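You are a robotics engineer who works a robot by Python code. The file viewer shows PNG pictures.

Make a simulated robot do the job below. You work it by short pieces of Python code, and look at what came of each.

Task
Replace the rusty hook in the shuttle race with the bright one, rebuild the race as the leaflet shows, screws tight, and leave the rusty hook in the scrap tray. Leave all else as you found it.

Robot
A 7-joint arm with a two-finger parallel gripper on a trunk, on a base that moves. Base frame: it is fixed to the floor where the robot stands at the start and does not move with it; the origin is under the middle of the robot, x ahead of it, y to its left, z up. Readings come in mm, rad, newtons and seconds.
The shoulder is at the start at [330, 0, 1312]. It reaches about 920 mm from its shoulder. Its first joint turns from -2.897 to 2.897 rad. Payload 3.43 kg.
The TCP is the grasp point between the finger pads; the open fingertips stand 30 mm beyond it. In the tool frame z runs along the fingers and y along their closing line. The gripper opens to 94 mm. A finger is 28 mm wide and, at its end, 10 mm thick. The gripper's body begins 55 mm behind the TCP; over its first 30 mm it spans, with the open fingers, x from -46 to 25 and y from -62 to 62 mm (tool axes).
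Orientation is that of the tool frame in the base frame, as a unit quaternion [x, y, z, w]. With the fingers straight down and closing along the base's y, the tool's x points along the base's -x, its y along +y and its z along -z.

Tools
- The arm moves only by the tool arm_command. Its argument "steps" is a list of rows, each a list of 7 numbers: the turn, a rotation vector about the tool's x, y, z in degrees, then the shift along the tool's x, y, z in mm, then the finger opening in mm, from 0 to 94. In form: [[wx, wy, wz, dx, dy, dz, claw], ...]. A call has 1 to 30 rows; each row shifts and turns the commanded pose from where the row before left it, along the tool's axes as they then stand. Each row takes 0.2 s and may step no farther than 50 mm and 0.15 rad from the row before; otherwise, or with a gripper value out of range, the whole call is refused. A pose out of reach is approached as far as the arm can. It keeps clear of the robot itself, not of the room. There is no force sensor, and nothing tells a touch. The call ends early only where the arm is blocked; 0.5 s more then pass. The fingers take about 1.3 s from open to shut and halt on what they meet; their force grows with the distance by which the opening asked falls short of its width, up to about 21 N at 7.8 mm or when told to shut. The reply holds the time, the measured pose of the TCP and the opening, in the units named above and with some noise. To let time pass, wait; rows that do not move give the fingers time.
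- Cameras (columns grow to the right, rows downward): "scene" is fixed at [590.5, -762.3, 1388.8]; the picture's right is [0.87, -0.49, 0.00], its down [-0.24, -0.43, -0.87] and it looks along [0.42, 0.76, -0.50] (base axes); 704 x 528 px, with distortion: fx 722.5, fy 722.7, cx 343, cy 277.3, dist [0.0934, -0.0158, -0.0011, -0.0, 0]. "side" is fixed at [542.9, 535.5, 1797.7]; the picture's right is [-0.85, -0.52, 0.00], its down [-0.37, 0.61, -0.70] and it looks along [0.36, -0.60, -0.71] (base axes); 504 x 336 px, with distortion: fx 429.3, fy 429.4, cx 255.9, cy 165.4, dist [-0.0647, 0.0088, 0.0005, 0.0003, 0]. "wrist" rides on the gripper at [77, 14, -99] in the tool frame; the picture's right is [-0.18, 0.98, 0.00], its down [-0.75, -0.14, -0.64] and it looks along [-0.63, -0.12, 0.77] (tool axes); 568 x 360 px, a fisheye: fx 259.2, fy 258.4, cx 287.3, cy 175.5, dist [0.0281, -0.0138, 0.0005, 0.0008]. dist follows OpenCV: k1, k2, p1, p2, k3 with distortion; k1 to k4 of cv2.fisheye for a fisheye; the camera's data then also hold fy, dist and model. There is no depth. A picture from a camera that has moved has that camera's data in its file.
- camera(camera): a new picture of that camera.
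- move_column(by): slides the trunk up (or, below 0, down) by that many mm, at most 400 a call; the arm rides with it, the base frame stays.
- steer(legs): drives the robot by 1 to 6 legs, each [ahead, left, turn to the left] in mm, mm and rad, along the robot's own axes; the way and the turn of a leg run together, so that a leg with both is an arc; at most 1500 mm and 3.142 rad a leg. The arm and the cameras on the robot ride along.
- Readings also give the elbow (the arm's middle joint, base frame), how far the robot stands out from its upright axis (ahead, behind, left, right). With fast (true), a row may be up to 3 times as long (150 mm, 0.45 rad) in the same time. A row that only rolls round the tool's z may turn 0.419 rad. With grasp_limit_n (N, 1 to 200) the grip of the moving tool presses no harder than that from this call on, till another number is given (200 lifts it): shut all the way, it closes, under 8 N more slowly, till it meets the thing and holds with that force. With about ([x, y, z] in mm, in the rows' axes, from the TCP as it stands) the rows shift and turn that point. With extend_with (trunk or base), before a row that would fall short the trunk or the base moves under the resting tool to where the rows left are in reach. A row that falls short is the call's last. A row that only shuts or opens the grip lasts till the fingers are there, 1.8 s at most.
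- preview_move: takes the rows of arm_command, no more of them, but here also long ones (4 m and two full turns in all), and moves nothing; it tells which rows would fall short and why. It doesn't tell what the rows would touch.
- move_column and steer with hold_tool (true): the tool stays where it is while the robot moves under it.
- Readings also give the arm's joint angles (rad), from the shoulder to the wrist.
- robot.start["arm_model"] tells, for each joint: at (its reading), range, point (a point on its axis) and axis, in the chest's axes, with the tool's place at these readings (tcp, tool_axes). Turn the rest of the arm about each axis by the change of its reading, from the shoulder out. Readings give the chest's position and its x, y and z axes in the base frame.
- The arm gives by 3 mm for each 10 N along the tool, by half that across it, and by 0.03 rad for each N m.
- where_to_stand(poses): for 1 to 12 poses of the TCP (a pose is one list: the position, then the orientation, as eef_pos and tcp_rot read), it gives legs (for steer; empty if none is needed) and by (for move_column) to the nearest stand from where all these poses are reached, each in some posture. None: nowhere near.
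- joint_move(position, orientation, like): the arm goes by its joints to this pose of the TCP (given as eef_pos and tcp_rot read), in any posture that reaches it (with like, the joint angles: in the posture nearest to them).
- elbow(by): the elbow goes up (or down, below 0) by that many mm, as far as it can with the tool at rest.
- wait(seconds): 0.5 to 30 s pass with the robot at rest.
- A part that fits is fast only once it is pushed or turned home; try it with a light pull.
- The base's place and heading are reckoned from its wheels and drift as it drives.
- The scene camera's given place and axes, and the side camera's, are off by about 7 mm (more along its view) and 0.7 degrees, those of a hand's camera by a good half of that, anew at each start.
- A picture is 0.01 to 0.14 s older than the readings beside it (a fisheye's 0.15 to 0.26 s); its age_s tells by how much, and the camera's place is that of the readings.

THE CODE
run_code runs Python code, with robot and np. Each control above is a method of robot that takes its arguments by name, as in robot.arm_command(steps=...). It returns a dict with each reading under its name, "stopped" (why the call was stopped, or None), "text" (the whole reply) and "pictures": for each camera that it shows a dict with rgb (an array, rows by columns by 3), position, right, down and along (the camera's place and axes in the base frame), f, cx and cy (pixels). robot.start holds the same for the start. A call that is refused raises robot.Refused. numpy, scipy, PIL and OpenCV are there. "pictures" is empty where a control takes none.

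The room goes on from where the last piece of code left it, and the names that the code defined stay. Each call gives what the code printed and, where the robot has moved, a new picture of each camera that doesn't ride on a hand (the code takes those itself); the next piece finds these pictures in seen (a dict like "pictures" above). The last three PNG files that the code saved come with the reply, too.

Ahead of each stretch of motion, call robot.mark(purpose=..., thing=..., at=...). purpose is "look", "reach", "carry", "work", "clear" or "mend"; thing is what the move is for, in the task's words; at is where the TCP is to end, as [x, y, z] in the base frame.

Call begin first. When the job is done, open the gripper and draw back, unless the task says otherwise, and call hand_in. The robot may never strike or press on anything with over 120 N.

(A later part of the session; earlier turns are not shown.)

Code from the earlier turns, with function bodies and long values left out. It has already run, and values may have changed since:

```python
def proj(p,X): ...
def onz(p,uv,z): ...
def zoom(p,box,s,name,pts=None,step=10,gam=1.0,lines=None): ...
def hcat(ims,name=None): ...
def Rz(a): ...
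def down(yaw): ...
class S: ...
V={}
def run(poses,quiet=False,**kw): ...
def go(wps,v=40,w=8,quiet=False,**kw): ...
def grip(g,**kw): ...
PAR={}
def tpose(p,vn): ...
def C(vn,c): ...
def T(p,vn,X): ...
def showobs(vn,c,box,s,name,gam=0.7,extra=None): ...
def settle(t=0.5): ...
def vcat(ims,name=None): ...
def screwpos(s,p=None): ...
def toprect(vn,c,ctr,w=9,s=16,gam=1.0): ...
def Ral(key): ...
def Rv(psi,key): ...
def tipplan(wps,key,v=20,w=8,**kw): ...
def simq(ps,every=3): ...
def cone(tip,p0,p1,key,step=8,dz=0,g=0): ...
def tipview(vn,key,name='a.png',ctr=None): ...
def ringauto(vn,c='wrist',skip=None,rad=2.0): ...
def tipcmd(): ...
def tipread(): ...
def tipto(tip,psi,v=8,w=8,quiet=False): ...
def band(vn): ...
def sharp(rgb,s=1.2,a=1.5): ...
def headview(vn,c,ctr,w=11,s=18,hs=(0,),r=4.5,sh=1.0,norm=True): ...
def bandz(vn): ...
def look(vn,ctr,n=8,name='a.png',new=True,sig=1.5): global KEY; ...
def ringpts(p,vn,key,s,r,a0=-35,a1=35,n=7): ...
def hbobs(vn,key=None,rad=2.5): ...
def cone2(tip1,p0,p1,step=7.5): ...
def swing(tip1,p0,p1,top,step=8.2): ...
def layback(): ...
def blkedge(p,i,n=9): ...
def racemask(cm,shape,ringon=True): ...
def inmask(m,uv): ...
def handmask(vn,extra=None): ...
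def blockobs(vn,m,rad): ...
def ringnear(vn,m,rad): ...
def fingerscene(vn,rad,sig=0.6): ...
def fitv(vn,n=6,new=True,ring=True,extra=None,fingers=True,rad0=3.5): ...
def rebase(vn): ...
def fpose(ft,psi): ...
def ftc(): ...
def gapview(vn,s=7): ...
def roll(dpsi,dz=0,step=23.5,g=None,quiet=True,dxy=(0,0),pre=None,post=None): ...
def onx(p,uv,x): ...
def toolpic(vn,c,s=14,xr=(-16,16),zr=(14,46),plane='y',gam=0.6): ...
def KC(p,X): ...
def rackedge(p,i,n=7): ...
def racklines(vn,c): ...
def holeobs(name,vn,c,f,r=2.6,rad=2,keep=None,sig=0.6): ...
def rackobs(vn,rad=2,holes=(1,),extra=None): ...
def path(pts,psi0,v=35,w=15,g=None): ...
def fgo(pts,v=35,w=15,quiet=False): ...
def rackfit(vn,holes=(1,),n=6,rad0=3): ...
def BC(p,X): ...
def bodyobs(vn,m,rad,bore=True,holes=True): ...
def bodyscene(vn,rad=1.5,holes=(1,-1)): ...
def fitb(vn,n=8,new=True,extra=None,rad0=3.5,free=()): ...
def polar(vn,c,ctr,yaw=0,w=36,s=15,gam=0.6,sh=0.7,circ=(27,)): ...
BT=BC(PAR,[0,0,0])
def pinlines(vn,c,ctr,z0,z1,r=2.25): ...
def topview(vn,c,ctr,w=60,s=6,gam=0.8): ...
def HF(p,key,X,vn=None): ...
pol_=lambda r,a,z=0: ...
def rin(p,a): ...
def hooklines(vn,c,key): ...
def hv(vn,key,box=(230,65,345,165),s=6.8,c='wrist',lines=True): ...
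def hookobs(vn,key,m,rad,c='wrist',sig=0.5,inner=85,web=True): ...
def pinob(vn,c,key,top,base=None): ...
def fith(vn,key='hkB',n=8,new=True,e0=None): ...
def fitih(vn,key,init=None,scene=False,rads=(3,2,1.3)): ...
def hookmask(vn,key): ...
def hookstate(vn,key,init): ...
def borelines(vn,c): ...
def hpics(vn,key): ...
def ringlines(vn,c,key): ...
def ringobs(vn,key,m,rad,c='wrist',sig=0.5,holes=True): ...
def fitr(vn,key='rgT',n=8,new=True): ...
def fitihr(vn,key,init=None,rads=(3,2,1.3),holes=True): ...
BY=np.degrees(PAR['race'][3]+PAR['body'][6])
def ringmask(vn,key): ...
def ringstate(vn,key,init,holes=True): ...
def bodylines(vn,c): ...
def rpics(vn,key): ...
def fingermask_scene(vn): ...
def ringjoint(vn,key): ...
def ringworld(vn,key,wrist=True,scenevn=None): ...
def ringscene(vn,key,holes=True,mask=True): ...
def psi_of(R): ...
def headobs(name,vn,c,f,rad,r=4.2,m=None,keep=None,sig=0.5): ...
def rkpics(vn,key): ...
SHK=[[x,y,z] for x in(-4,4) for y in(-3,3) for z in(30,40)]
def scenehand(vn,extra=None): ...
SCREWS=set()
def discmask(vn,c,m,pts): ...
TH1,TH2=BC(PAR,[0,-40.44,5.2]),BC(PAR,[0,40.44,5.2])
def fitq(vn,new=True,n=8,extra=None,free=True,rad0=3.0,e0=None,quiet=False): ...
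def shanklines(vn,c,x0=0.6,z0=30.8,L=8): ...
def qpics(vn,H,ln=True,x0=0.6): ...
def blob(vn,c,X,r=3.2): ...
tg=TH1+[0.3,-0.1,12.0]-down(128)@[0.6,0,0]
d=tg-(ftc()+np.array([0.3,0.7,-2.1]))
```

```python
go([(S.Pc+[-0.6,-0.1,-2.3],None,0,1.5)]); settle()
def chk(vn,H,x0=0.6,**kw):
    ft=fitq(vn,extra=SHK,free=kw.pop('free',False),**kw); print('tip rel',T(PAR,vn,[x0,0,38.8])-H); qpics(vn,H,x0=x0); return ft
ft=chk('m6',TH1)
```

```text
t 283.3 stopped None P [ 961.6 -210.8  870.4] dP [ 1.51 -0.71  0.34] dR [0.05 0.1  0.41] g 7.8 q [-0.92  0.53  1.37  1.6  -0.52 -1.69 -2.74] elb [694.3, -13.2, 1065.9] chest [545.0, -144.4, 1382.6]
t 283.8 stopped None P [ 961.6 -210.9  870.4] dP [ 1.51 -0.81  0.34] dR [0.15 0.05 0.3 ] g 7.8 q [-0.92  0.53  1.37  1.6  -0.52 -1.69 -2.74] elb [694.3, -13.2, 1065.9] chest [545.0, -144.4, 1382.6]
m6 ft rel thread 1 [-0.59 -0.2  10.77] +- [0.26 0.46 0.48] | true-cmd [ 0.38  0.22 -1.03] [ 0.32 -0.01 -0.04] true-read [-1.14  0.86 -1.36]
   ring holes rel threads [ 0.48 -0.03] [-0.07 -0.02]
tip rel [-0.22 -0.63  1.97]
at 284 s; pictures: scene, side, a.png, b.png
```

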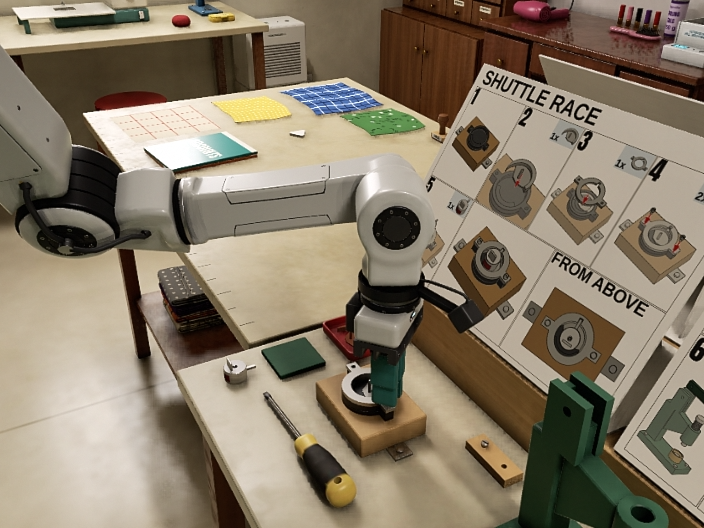

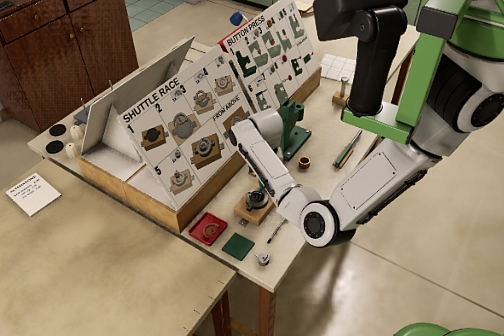

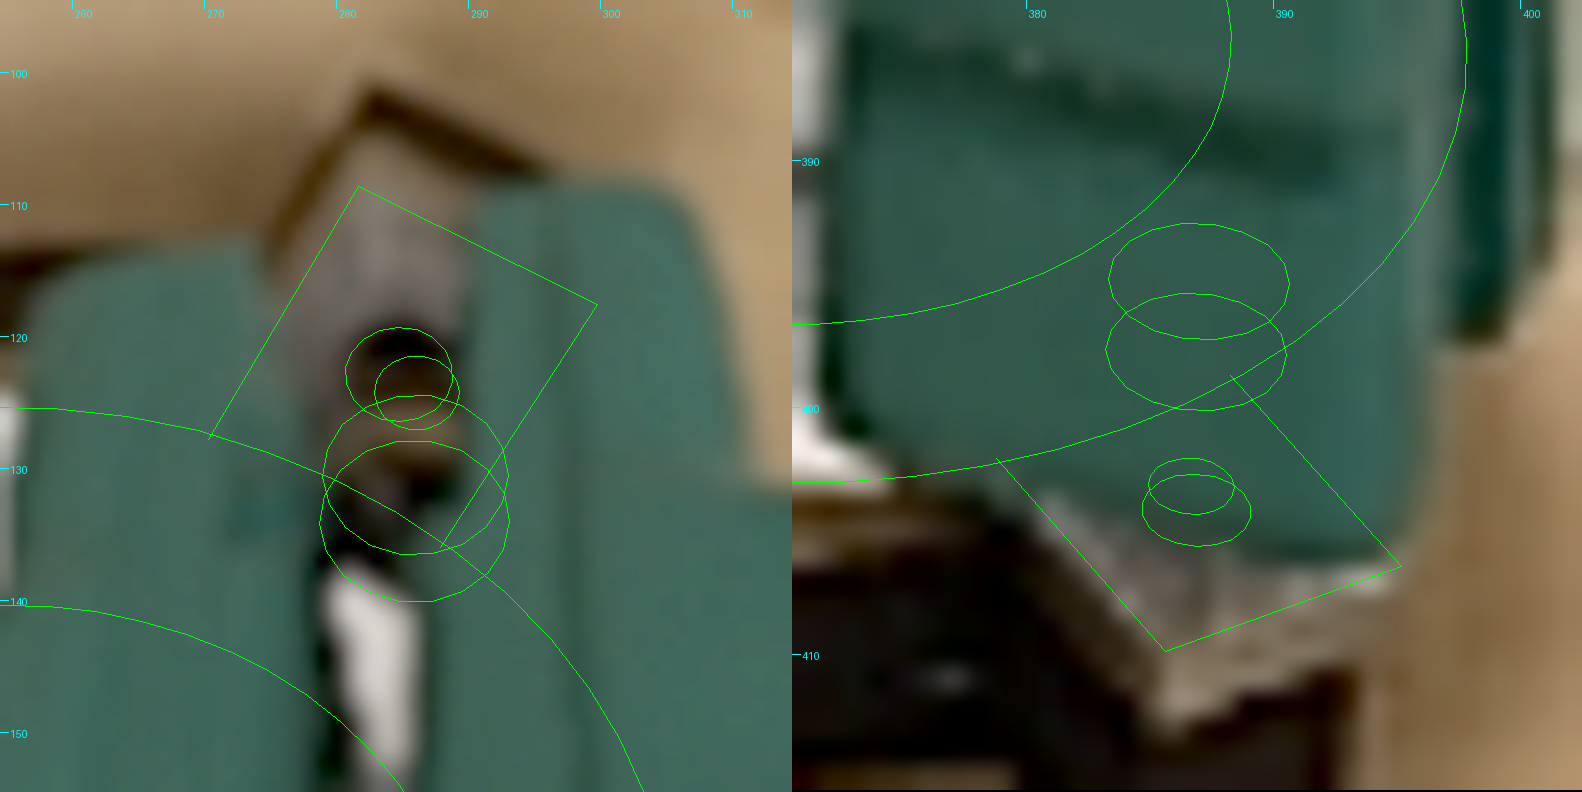

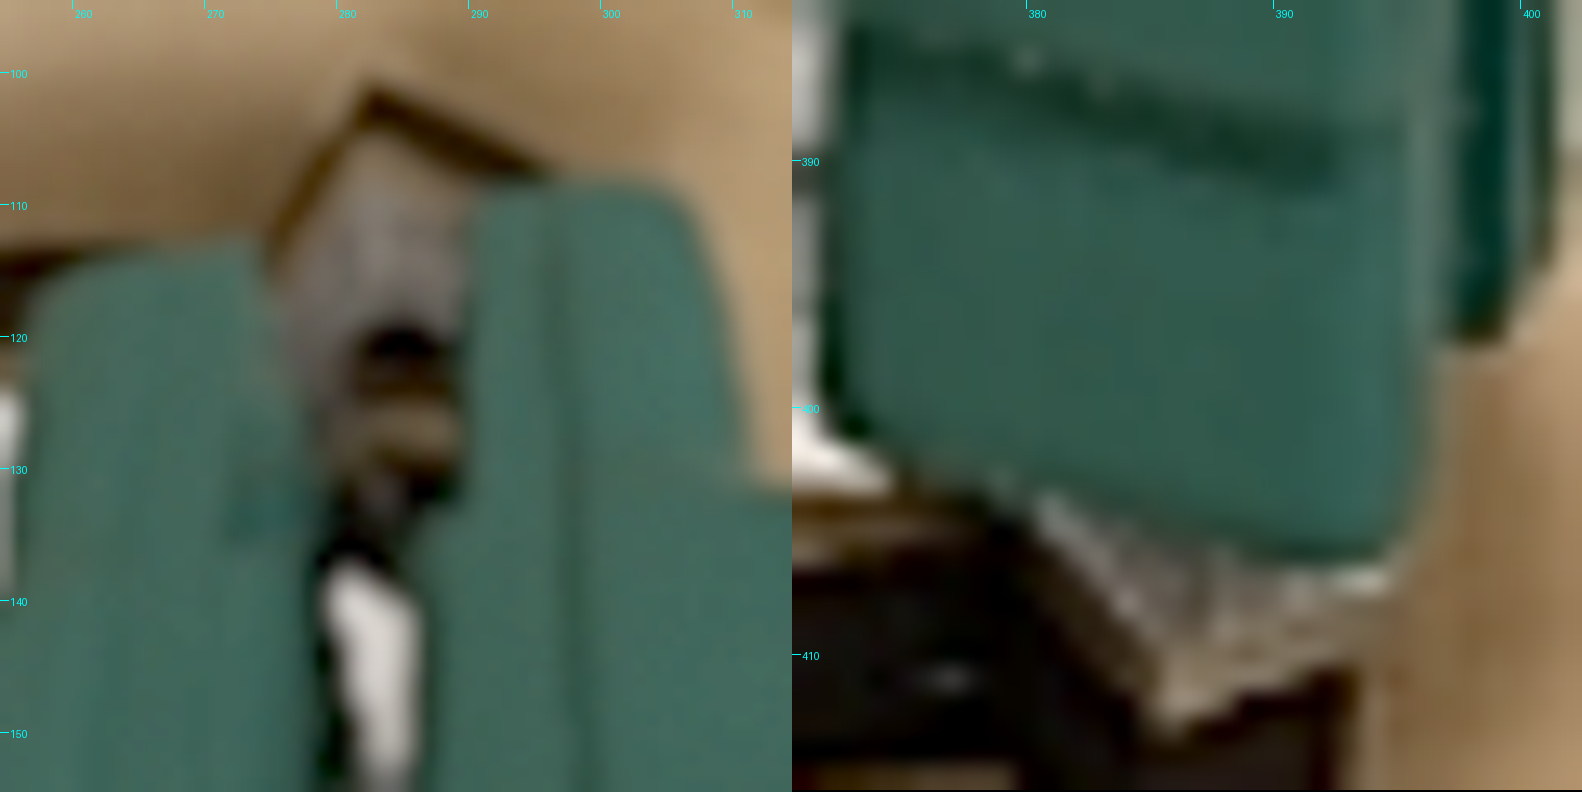

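```python
go([(S.Pc+[0.25,0.3,-1.0],None,0,1.5),(S.Pc+[0.25,0.3,-4.3],None,0,1.5)]); settle()
ft=chk('m7',TH1)
```

```text
t 285.0 stopped None P [ 961.1 -209.6  864.9] dP [ 0.76  0.19 -0.86] dR [0.15 0.05 0.3 ] g 7.8 q [-0.92  0.53  1.37  1.58 -0.52 -1.68 -2.73] elb [693.7, -13.9, 1068.4] chest [545.0, -144.3, 1382.6]
t 285.5 stopped None P [ 961.1 -209.7  865. ] dP [ 0.76  0.09 -0.76] dR [0.15 0.05 0.3 ] g 7.8 q [-0.92  0.53  1.37  1.58 -0.52 -1.68 -2.73] elb [693.7, -13.9, 1068.4] chest [545.0, -144.3, 1382.6]
m7 ft rel thread 1 [-0.18 -0.33  5.57] +- [0.25 0.47 0.47] | true-cmd [ 0.54 -0.2  -1.93] [ 0.36 -0.01 -0.01] true-read [-0.23 -0.48 -1.16]
   ring holes rel threads [ 0.48 -0.03] [-0.07 -0.02]
tip rel [ 0.19 -0.75 -3.23]
at 286 s; pictures: scene, side, a.png, b.png
```

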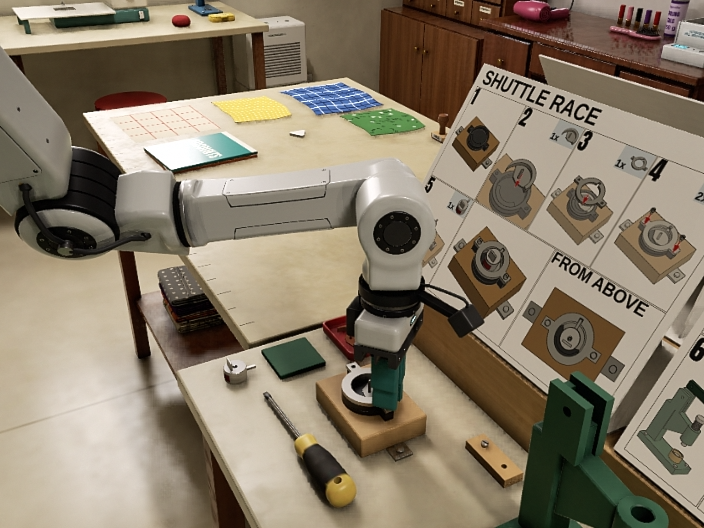

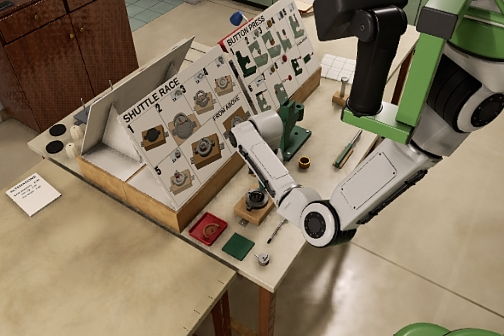

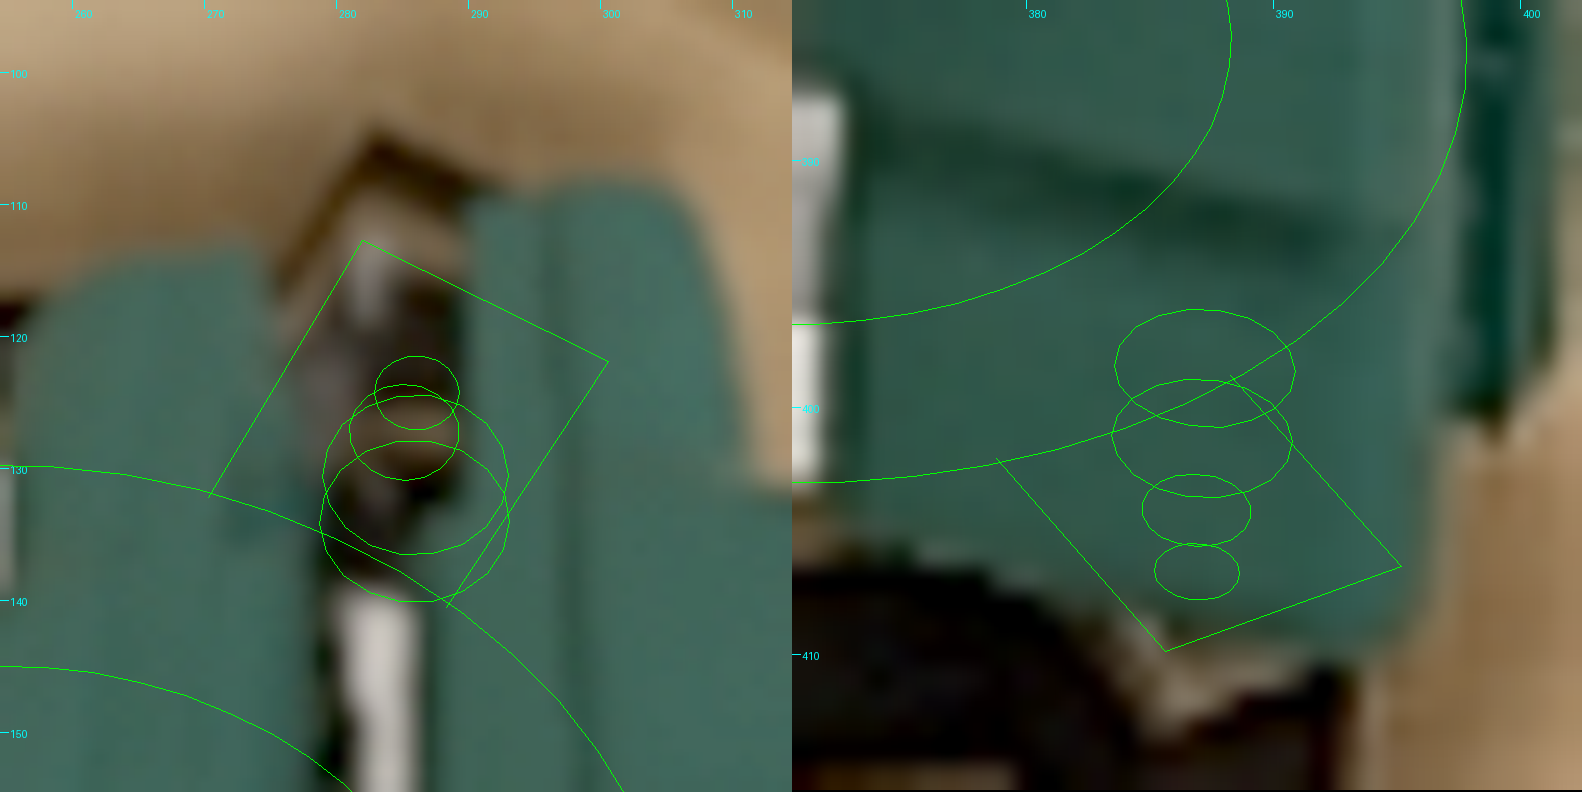

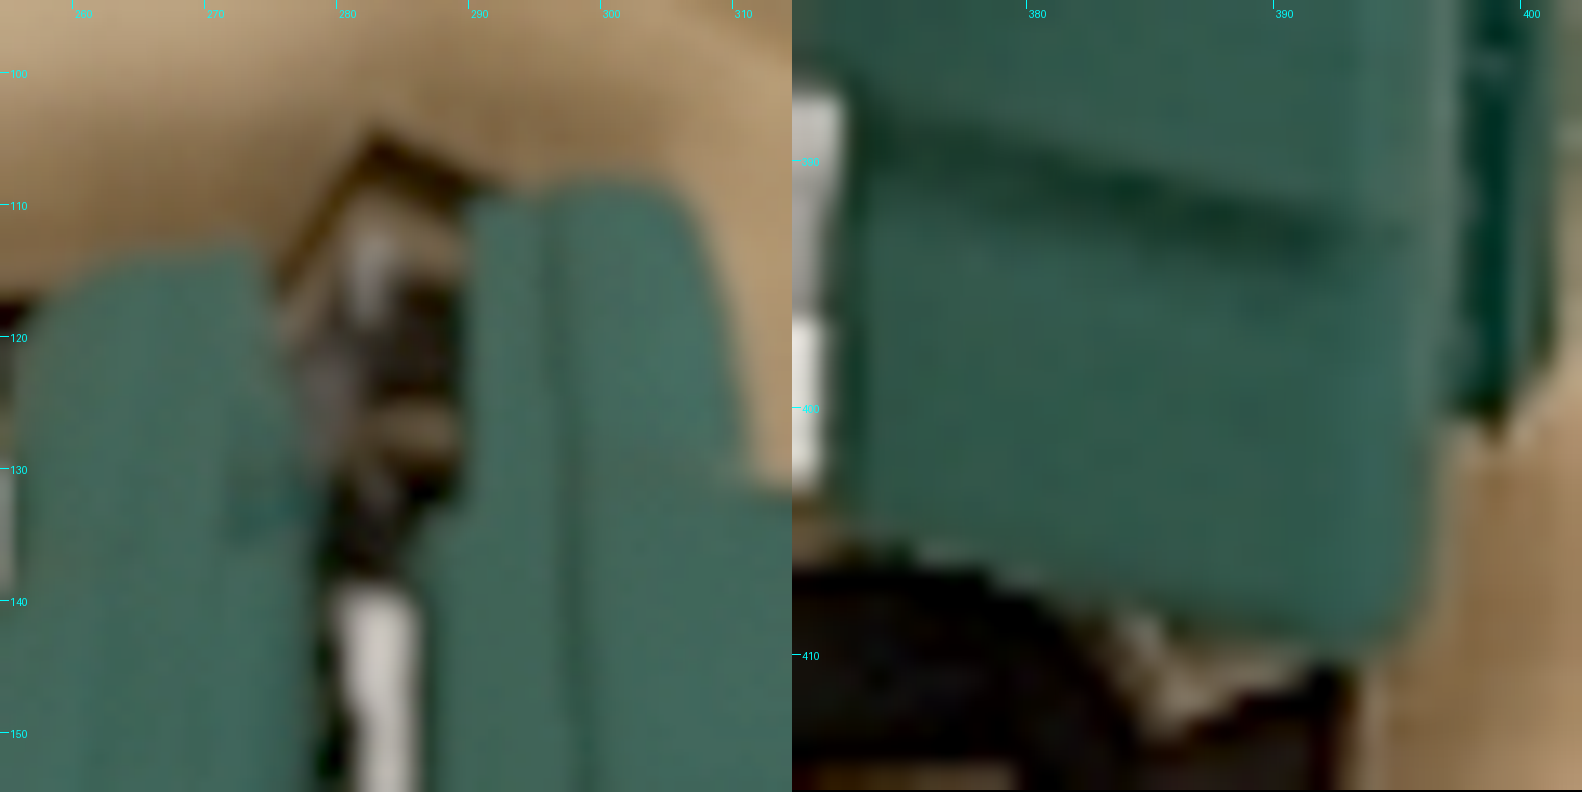

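```python
go([(S.Pc+[0.0,0.35,-2.8],None,0,1.5)]); settle()
ft=chk('m8',TH1)
```

```text
t 286.4 stopped None P [ 962.3 -211.1  861.2] dP [ 1.96 -1.66 -1.76] dR [-0.2  -0.16  0.3 ] g 7.8 q [-0.92  0.52  1.38  1.58 -0.52 -1.67 -2.73] elb [689.9, -14.1, 1062.9] chest [545.9, -143.5, 1382.9]
t 286.9 stopped None P [ 962.3 -211.   861.2] dP [ 1.96 -1.56 -1.76] dR [-0.31 -0.11  0.3 ] g 7.8 q [-0.92  0.52  1.37  1.58 -0.52 -1.67 -2.73] elb [689.9, -14.1, 1062.9] chest [545.8, -143.5, 1382.8]
m8 ft rel thread 1 [ 0.11 -0.26  3.96] +- [0.24 0.46 0.45] | true-cmd [ 0.83 -0.48 -0.74] [-0.   -0.17  0.01] true-read [-1.22  1.08  1.03]
   ring holes rel threads [ 0.48 -0.03] [-0.07 -0.02]
tip rel [ 0.51 -0.73 -4.84]
at 287 s; pictures: scene, side, a.png, b.png
```

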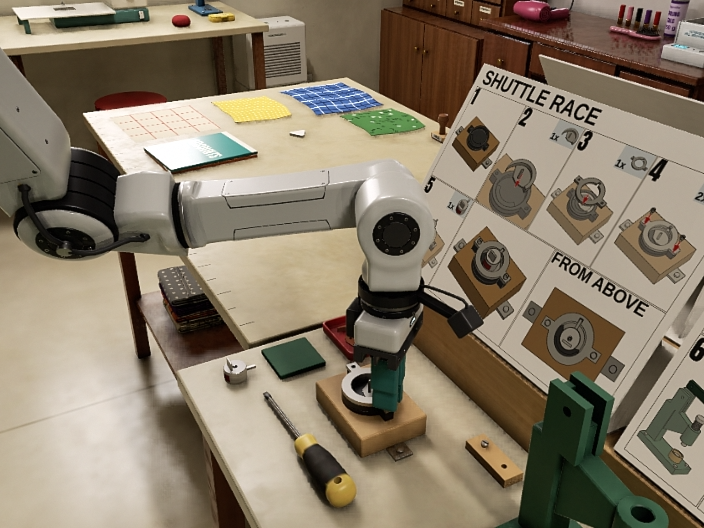

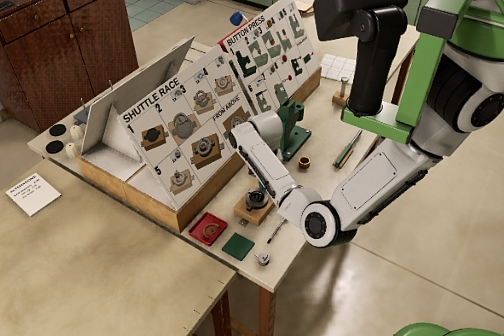

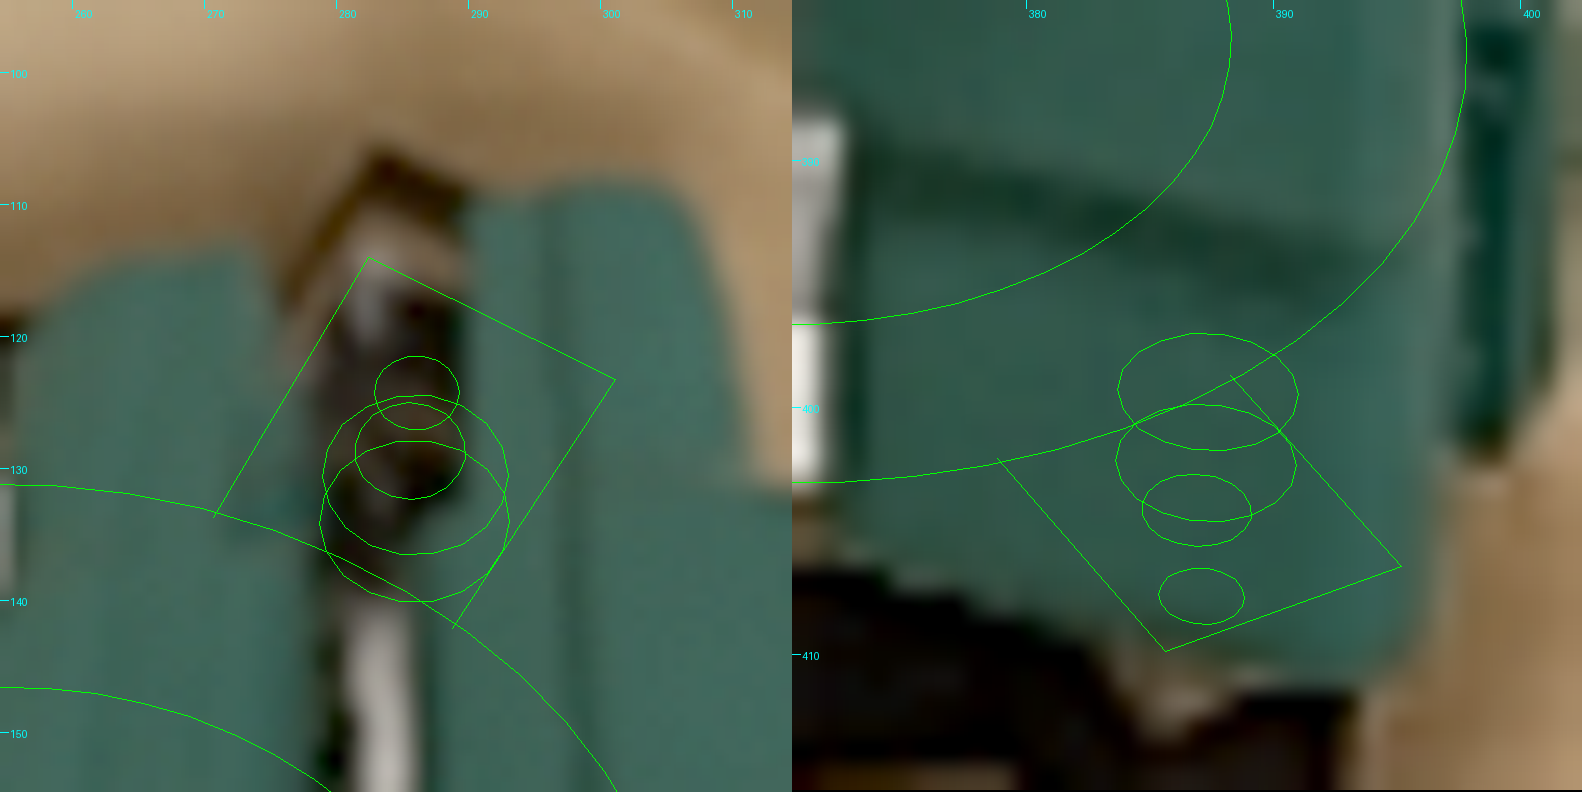

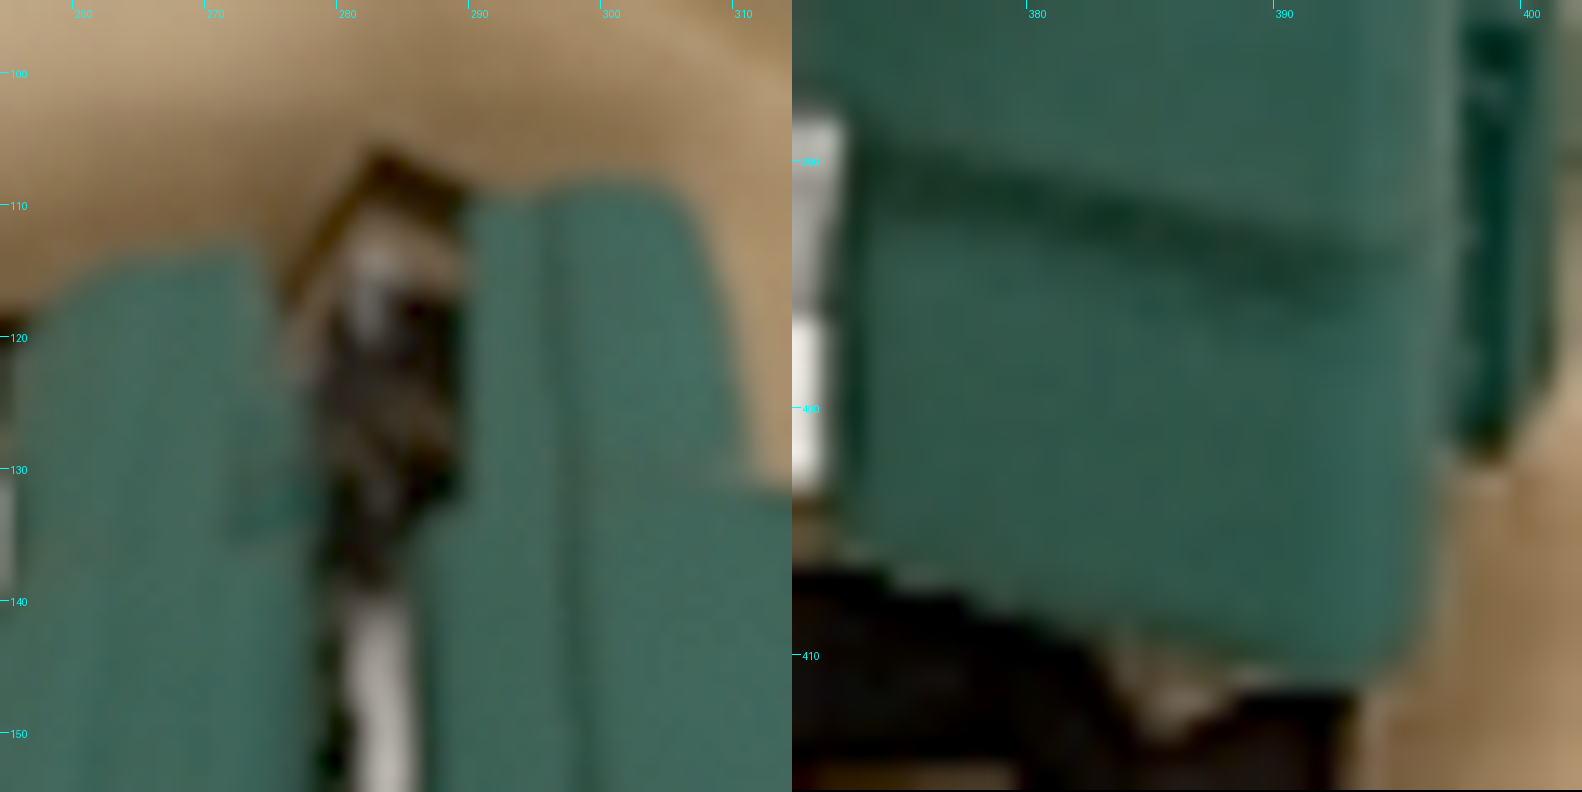

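```python
robot.mark(purpose="work",thing="first screw",at=[961.1,-209.7,861.3])
def rollx(dpsi,dz=0,x0=0,g=None,dxy=(0,0),pre=None,post=None,step=23.5):
    n=int(np.ceil(abs(dpsi)/step)); g=S.gc if g is None else g; ps=[]; A=S.Pc+S.Rc@[x0,0,0]
    if pre is not None: ps.append((S.Pc,S.Rc,pre))
    for i in range(1,n+1):
        R=S.Rc@Rz(-dpsi*i/n); ps.append((A-R@[x0,0,0]+np.array([dxy[0],dxy[1],dz])*i/n,R,g))
    if post is not None: ps.append((ps[-1][0],ps[-1][1],post))
    S.psi+=dpsi; return run(ps,True,fast=True)
rollx(-355,dz=-1.3,x0=0.5); settle()
ft=chk('m9',TH1)
```

```text
t 291.1 stopped None P [ 961.8 -209.6  860.8] dP [ 1.49 -0.13 -0.86] dR [-0.15 -0.06  0.23] g 7.7 q [-0.59  1.33  2.22  1.47 -1.34 -0.92  2.91] elb [858.5, 24.8, 1272.9] chest [545.7, -143.4, 1383.4]
m9 ft rel thread 1 [-0.12  0.98  2.34] +- [0.22 0.48 0.44] | true-cmd [ 0.64  0.78 -1.06] [-0.2   0.02  0.06] true-read [-0.85  1.02 -0.19]
   ring holes rel threads [ 0.48 -0.03] [-0.07 -0.02]
tip rel [ 0.29  0.51 -6.46]
at 291 s; pictures: scene, side, a.png, b.png
```

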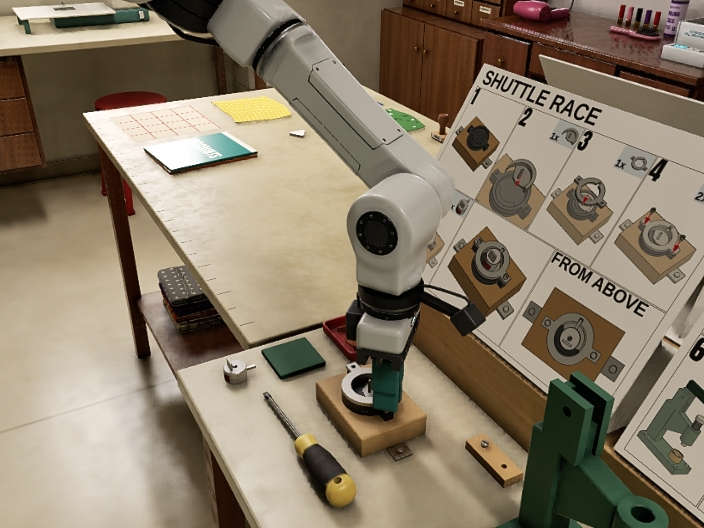

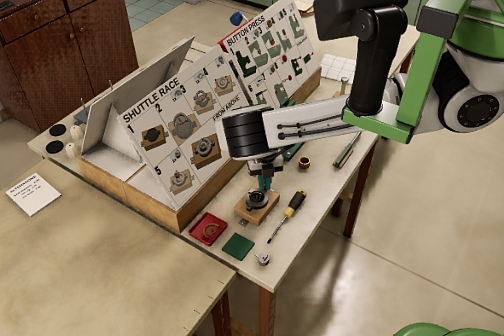

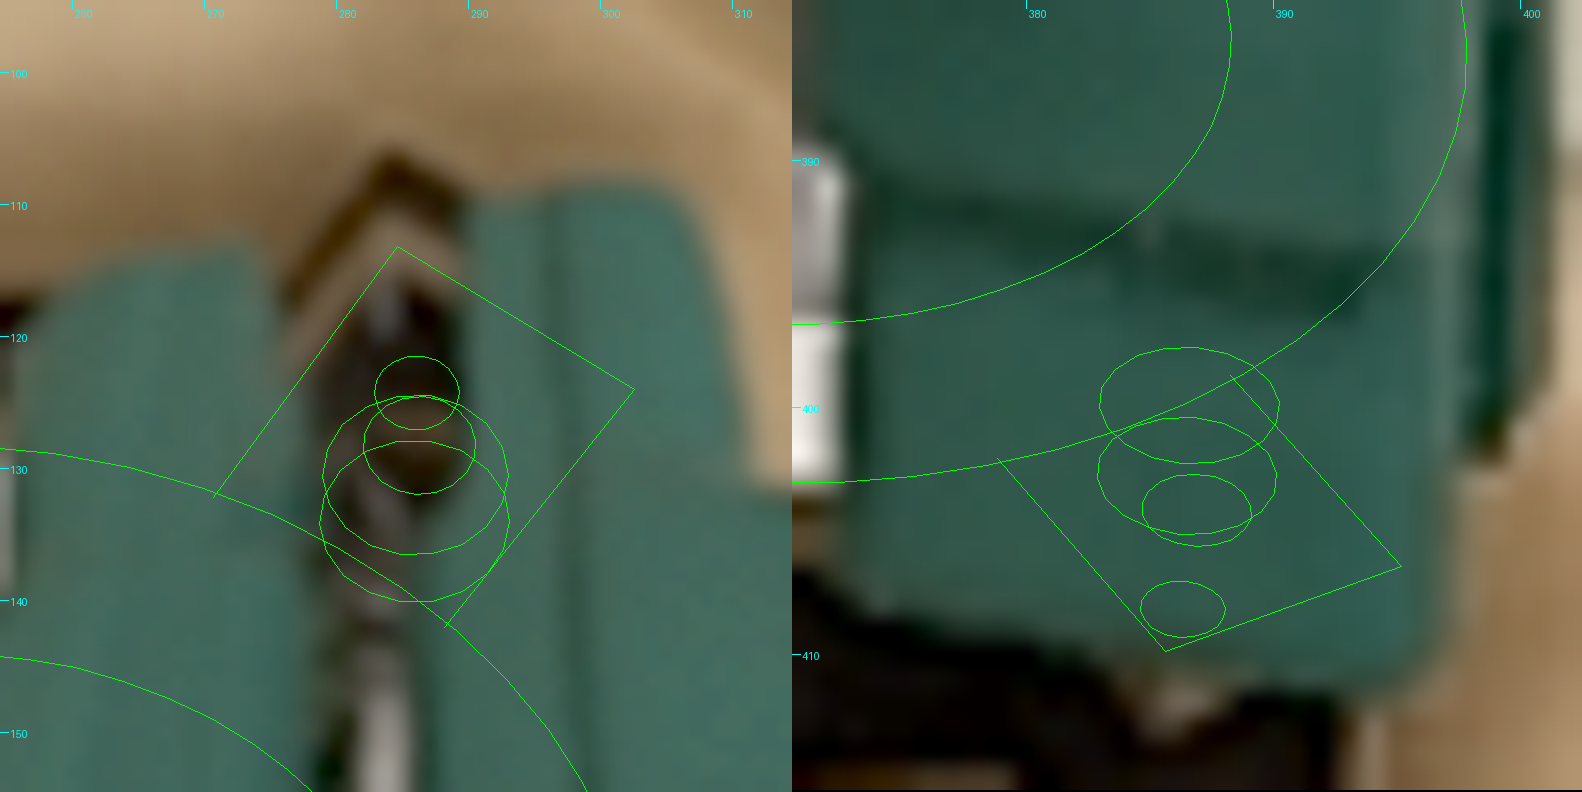

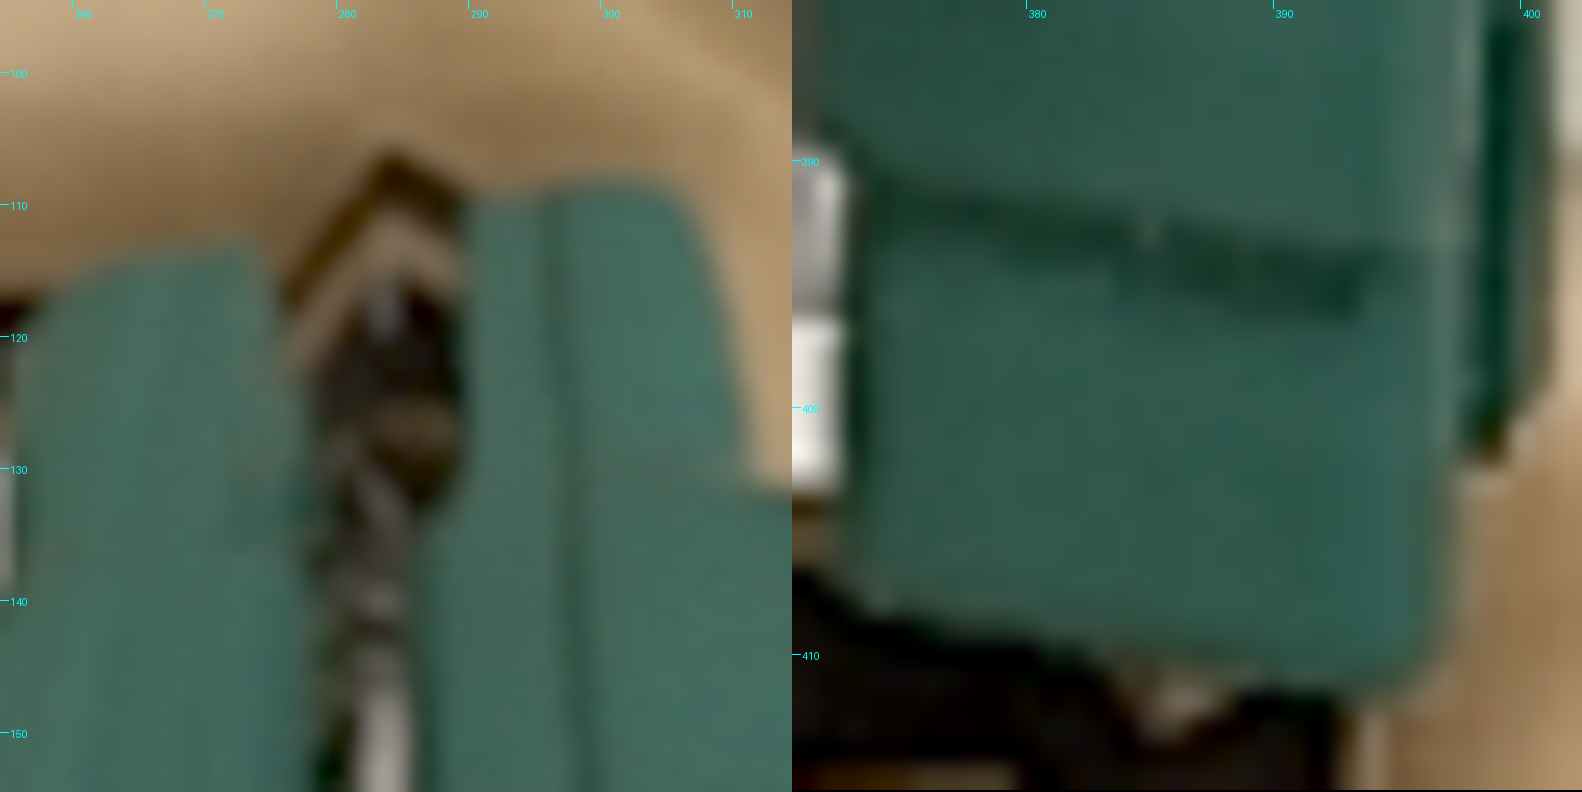

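```python
rollx(284,dz=1.0,g=16,pre=16); settle()
SCREWS.add(1)
ft=fitq('m10',free=False)
def heads(vns,H,hs=(0,4.2),w=12,s=16):
    return hcat([vcat([headview(vn,c,H,w=w if c=='wrist' else 8,s=s if c=='wrist' else s*1.5,hs=hs,r=4.25) for c in('wrist','scene')]) for vn in vns],'a.png')
heads(['m10','f12','f10','g3'][:3]+['s6'],TH1,hs=(0,4,8))
```

```text
t 295.3 stopped None P [ 961.2 -210.6  861.4] dP [ 0.89 -1.13 -1.26] dR [-0.21  0.15  0.49] g 15.8 q [-0.88  0.78  1.64  1.53 -0.79 -1.5  -1.71] elb [738.6, 29.7, 1117.6] chest [546.0, -143.8, 1381.8]
m10 ft rel thread 1 [ 0.4  -0.3   3.78] +- [0.33 0.64 0.71] | true-cmd [ 1.15 -0.49 -0.62] [0.13 0.25 0.55] true-read [0.39 0.57 0.64]
   ring holes rel threads [ 0.48 -0.03] [-0.07 -0.02]
at 295 s; pictures: scene, side, a.png
```

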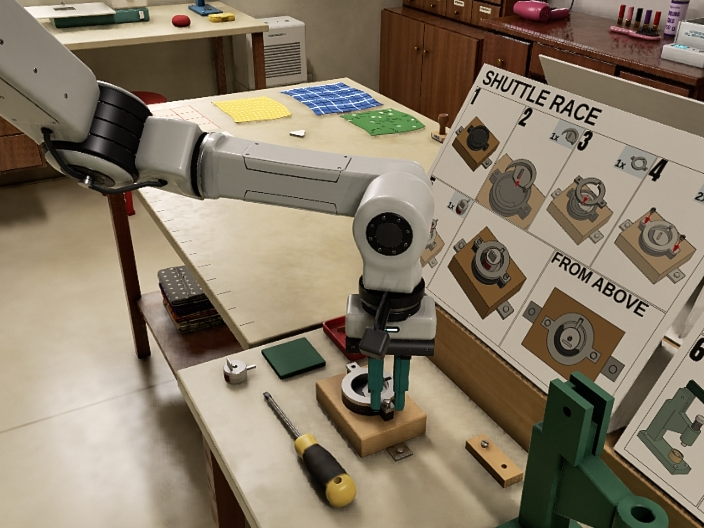

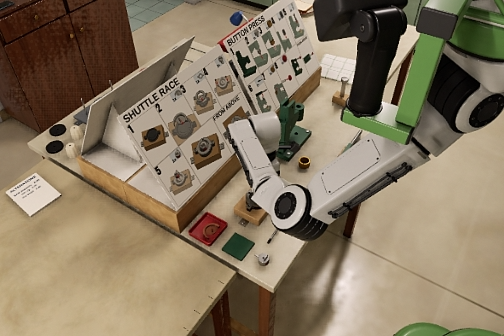

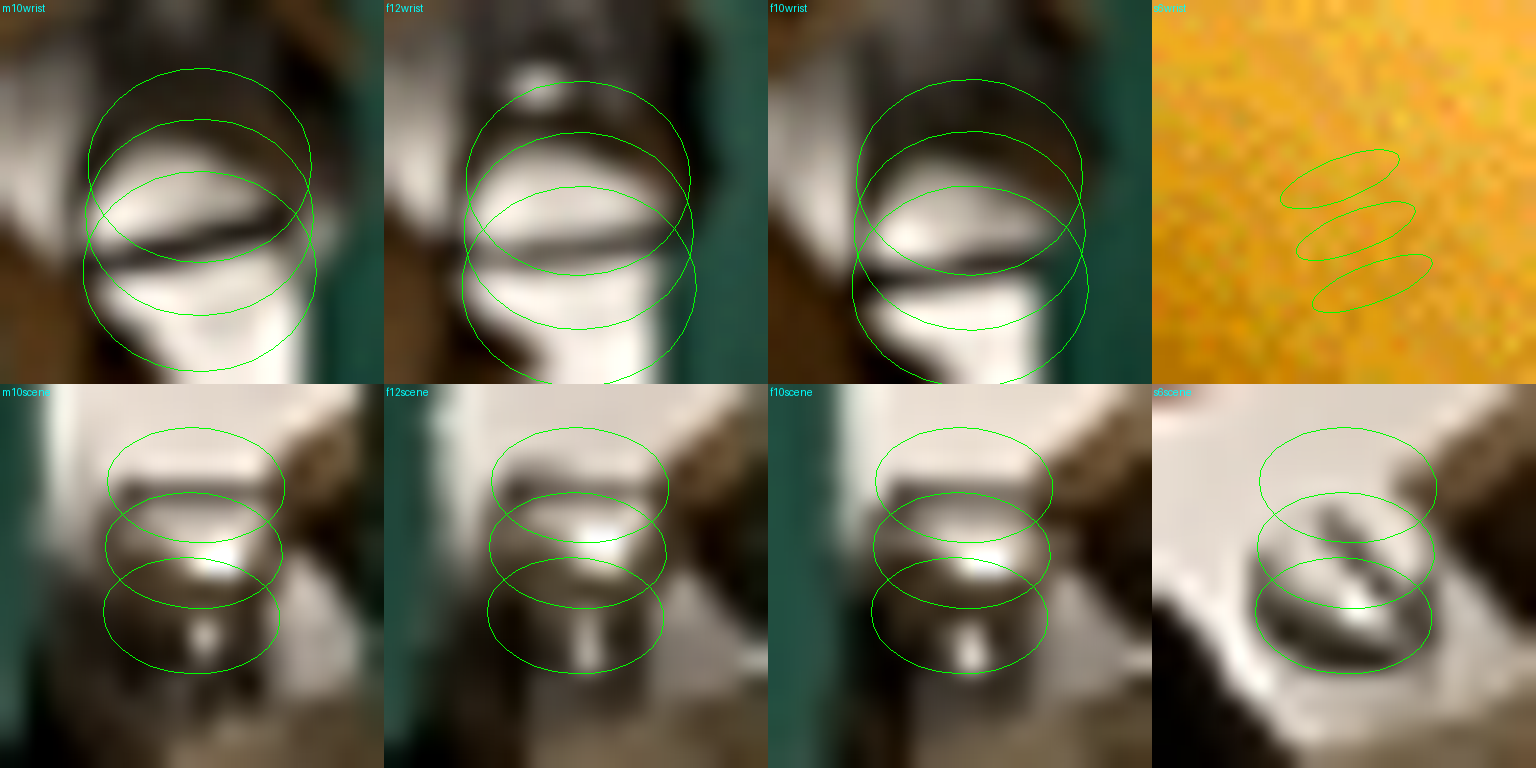

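```python
rollx(71,dz=-0.4,g=16,dxy=(-0.2,0.1))
grip(0,quiet=True); rollx(-355,dz=-0.9); settle()
ft=chk('m11',TH1,x0=0)
```

```text
t 301.5 stopped None P [ 961.8 -209.1  859.1] dP [ 1.69  0.27 -2.26] dR [-0.32  0.14  0.08] g 8.0 q [-0.58  1.34  2.23  1.47 -1.36 -0.9   2.92] elb [859.7, 24.3, 1274.0] chest [545.4, -144.9, 1382.0]
m11 ft rel thread 1 [-0.72  1.41  0.85] +- [0.22 0.49 0.45] | true-cmd [ 0.24  1.12 -2.25] [-0.29  0.22 -0.1 ] true-read [-1.34  1.    0.02]
   ring holes rel threads [ 0.48 -0.03] [-0.07 -0.02]
tip rel [-0.75  1.37 -7.95]
at 302 s; pictures: scene, side, a.png, b.png
```

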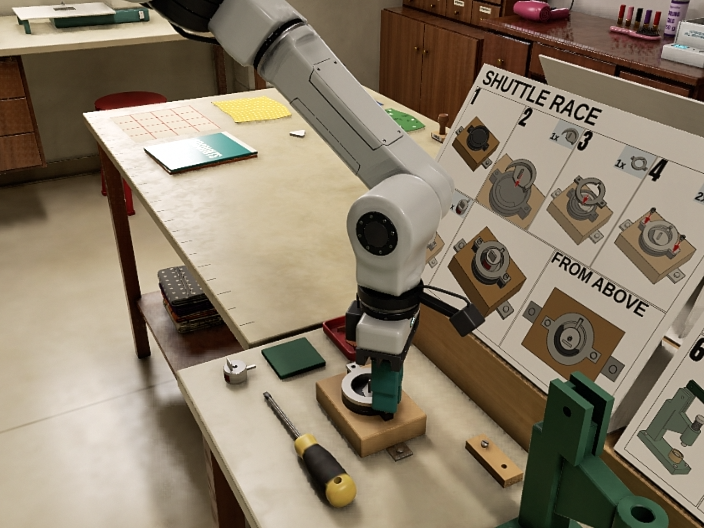

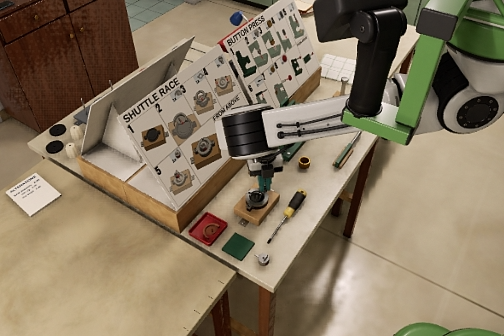

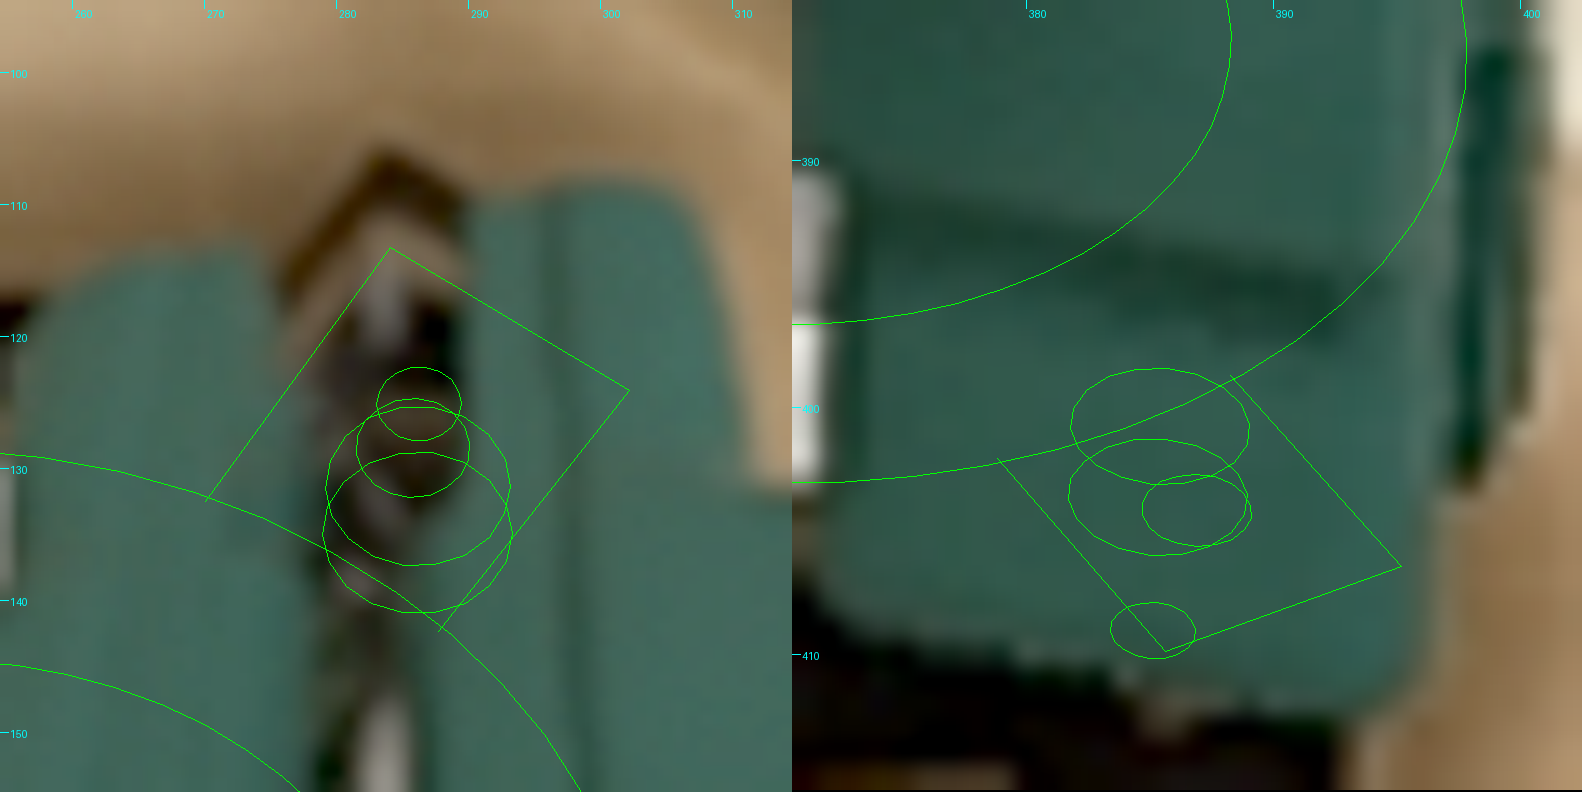

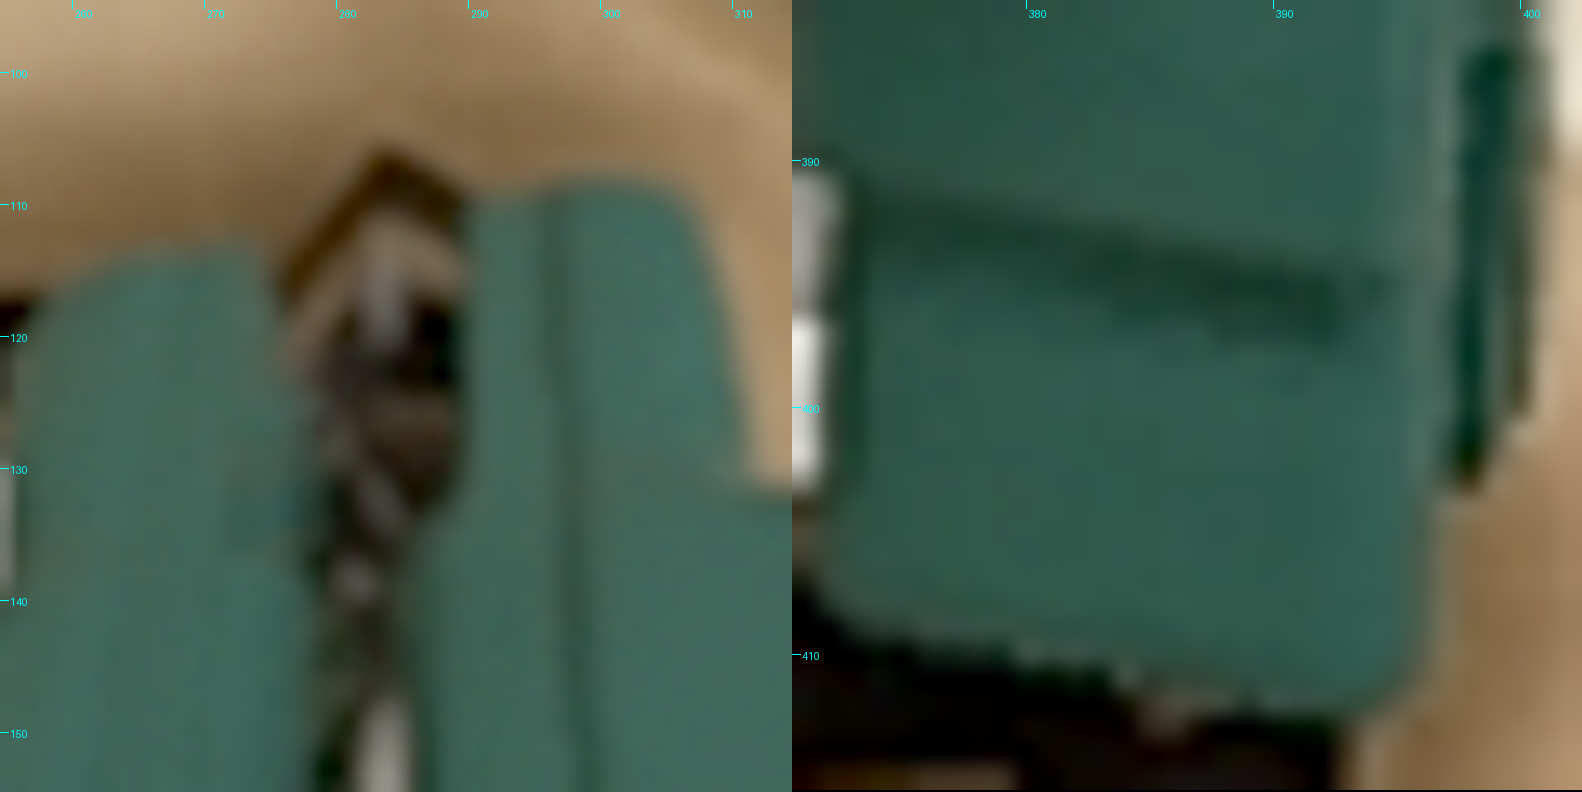

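```python
rollx(284,dz=1.3,g=16,pre=16); settle()
ft=fitq('m12',free=False)
def hl(vn,H):
    # height of the head's highlight in the scene picture
    cm=C(vn,'scene'); u=proj(cm,H+[0,0,3])[0]; g=V[vn]['scene']['rgb'].astype(float).mean(2)
    return u
for vn in('m10','m12'): print(vn,(onz(C(vn,'scene'),blob(vn,'scene',TH2),TH2[2])-TH2)[:2].round(2))
heads(['m12','m10','f8','s6'],TH1,hs=(0,4,8))
```

```text
t 306.1 stopped None P [ 960.8 -210.9  859.8] dP [ 0.69 -1.53 -2.86] dR [-0.26 -0.01  0.39] g 16.2 q [-0.88  0.79  1.65  1.53 -0.79 -1.48 -1.72] elb [739.8, 30.5, 1116.7] chest [545.9, -143.3, 1382.5]
m12 ft rel thread 1 [-0.09 -0.74  1.7 ] +- [0.29 0.45 0.56] | true-cmd [ 0.86 -1.03 -2.7 ] [ 0.12 -0.02 -0.15] true-read [0.16 0.44 0.17]
   ring holes rel threads [ 0.47 -0.03] [-0.09 -0.01]
m10 [-0.26  0.48]
m12 [-1.83  0.18]
at 306 s; pictures: scene, side, a.png
```

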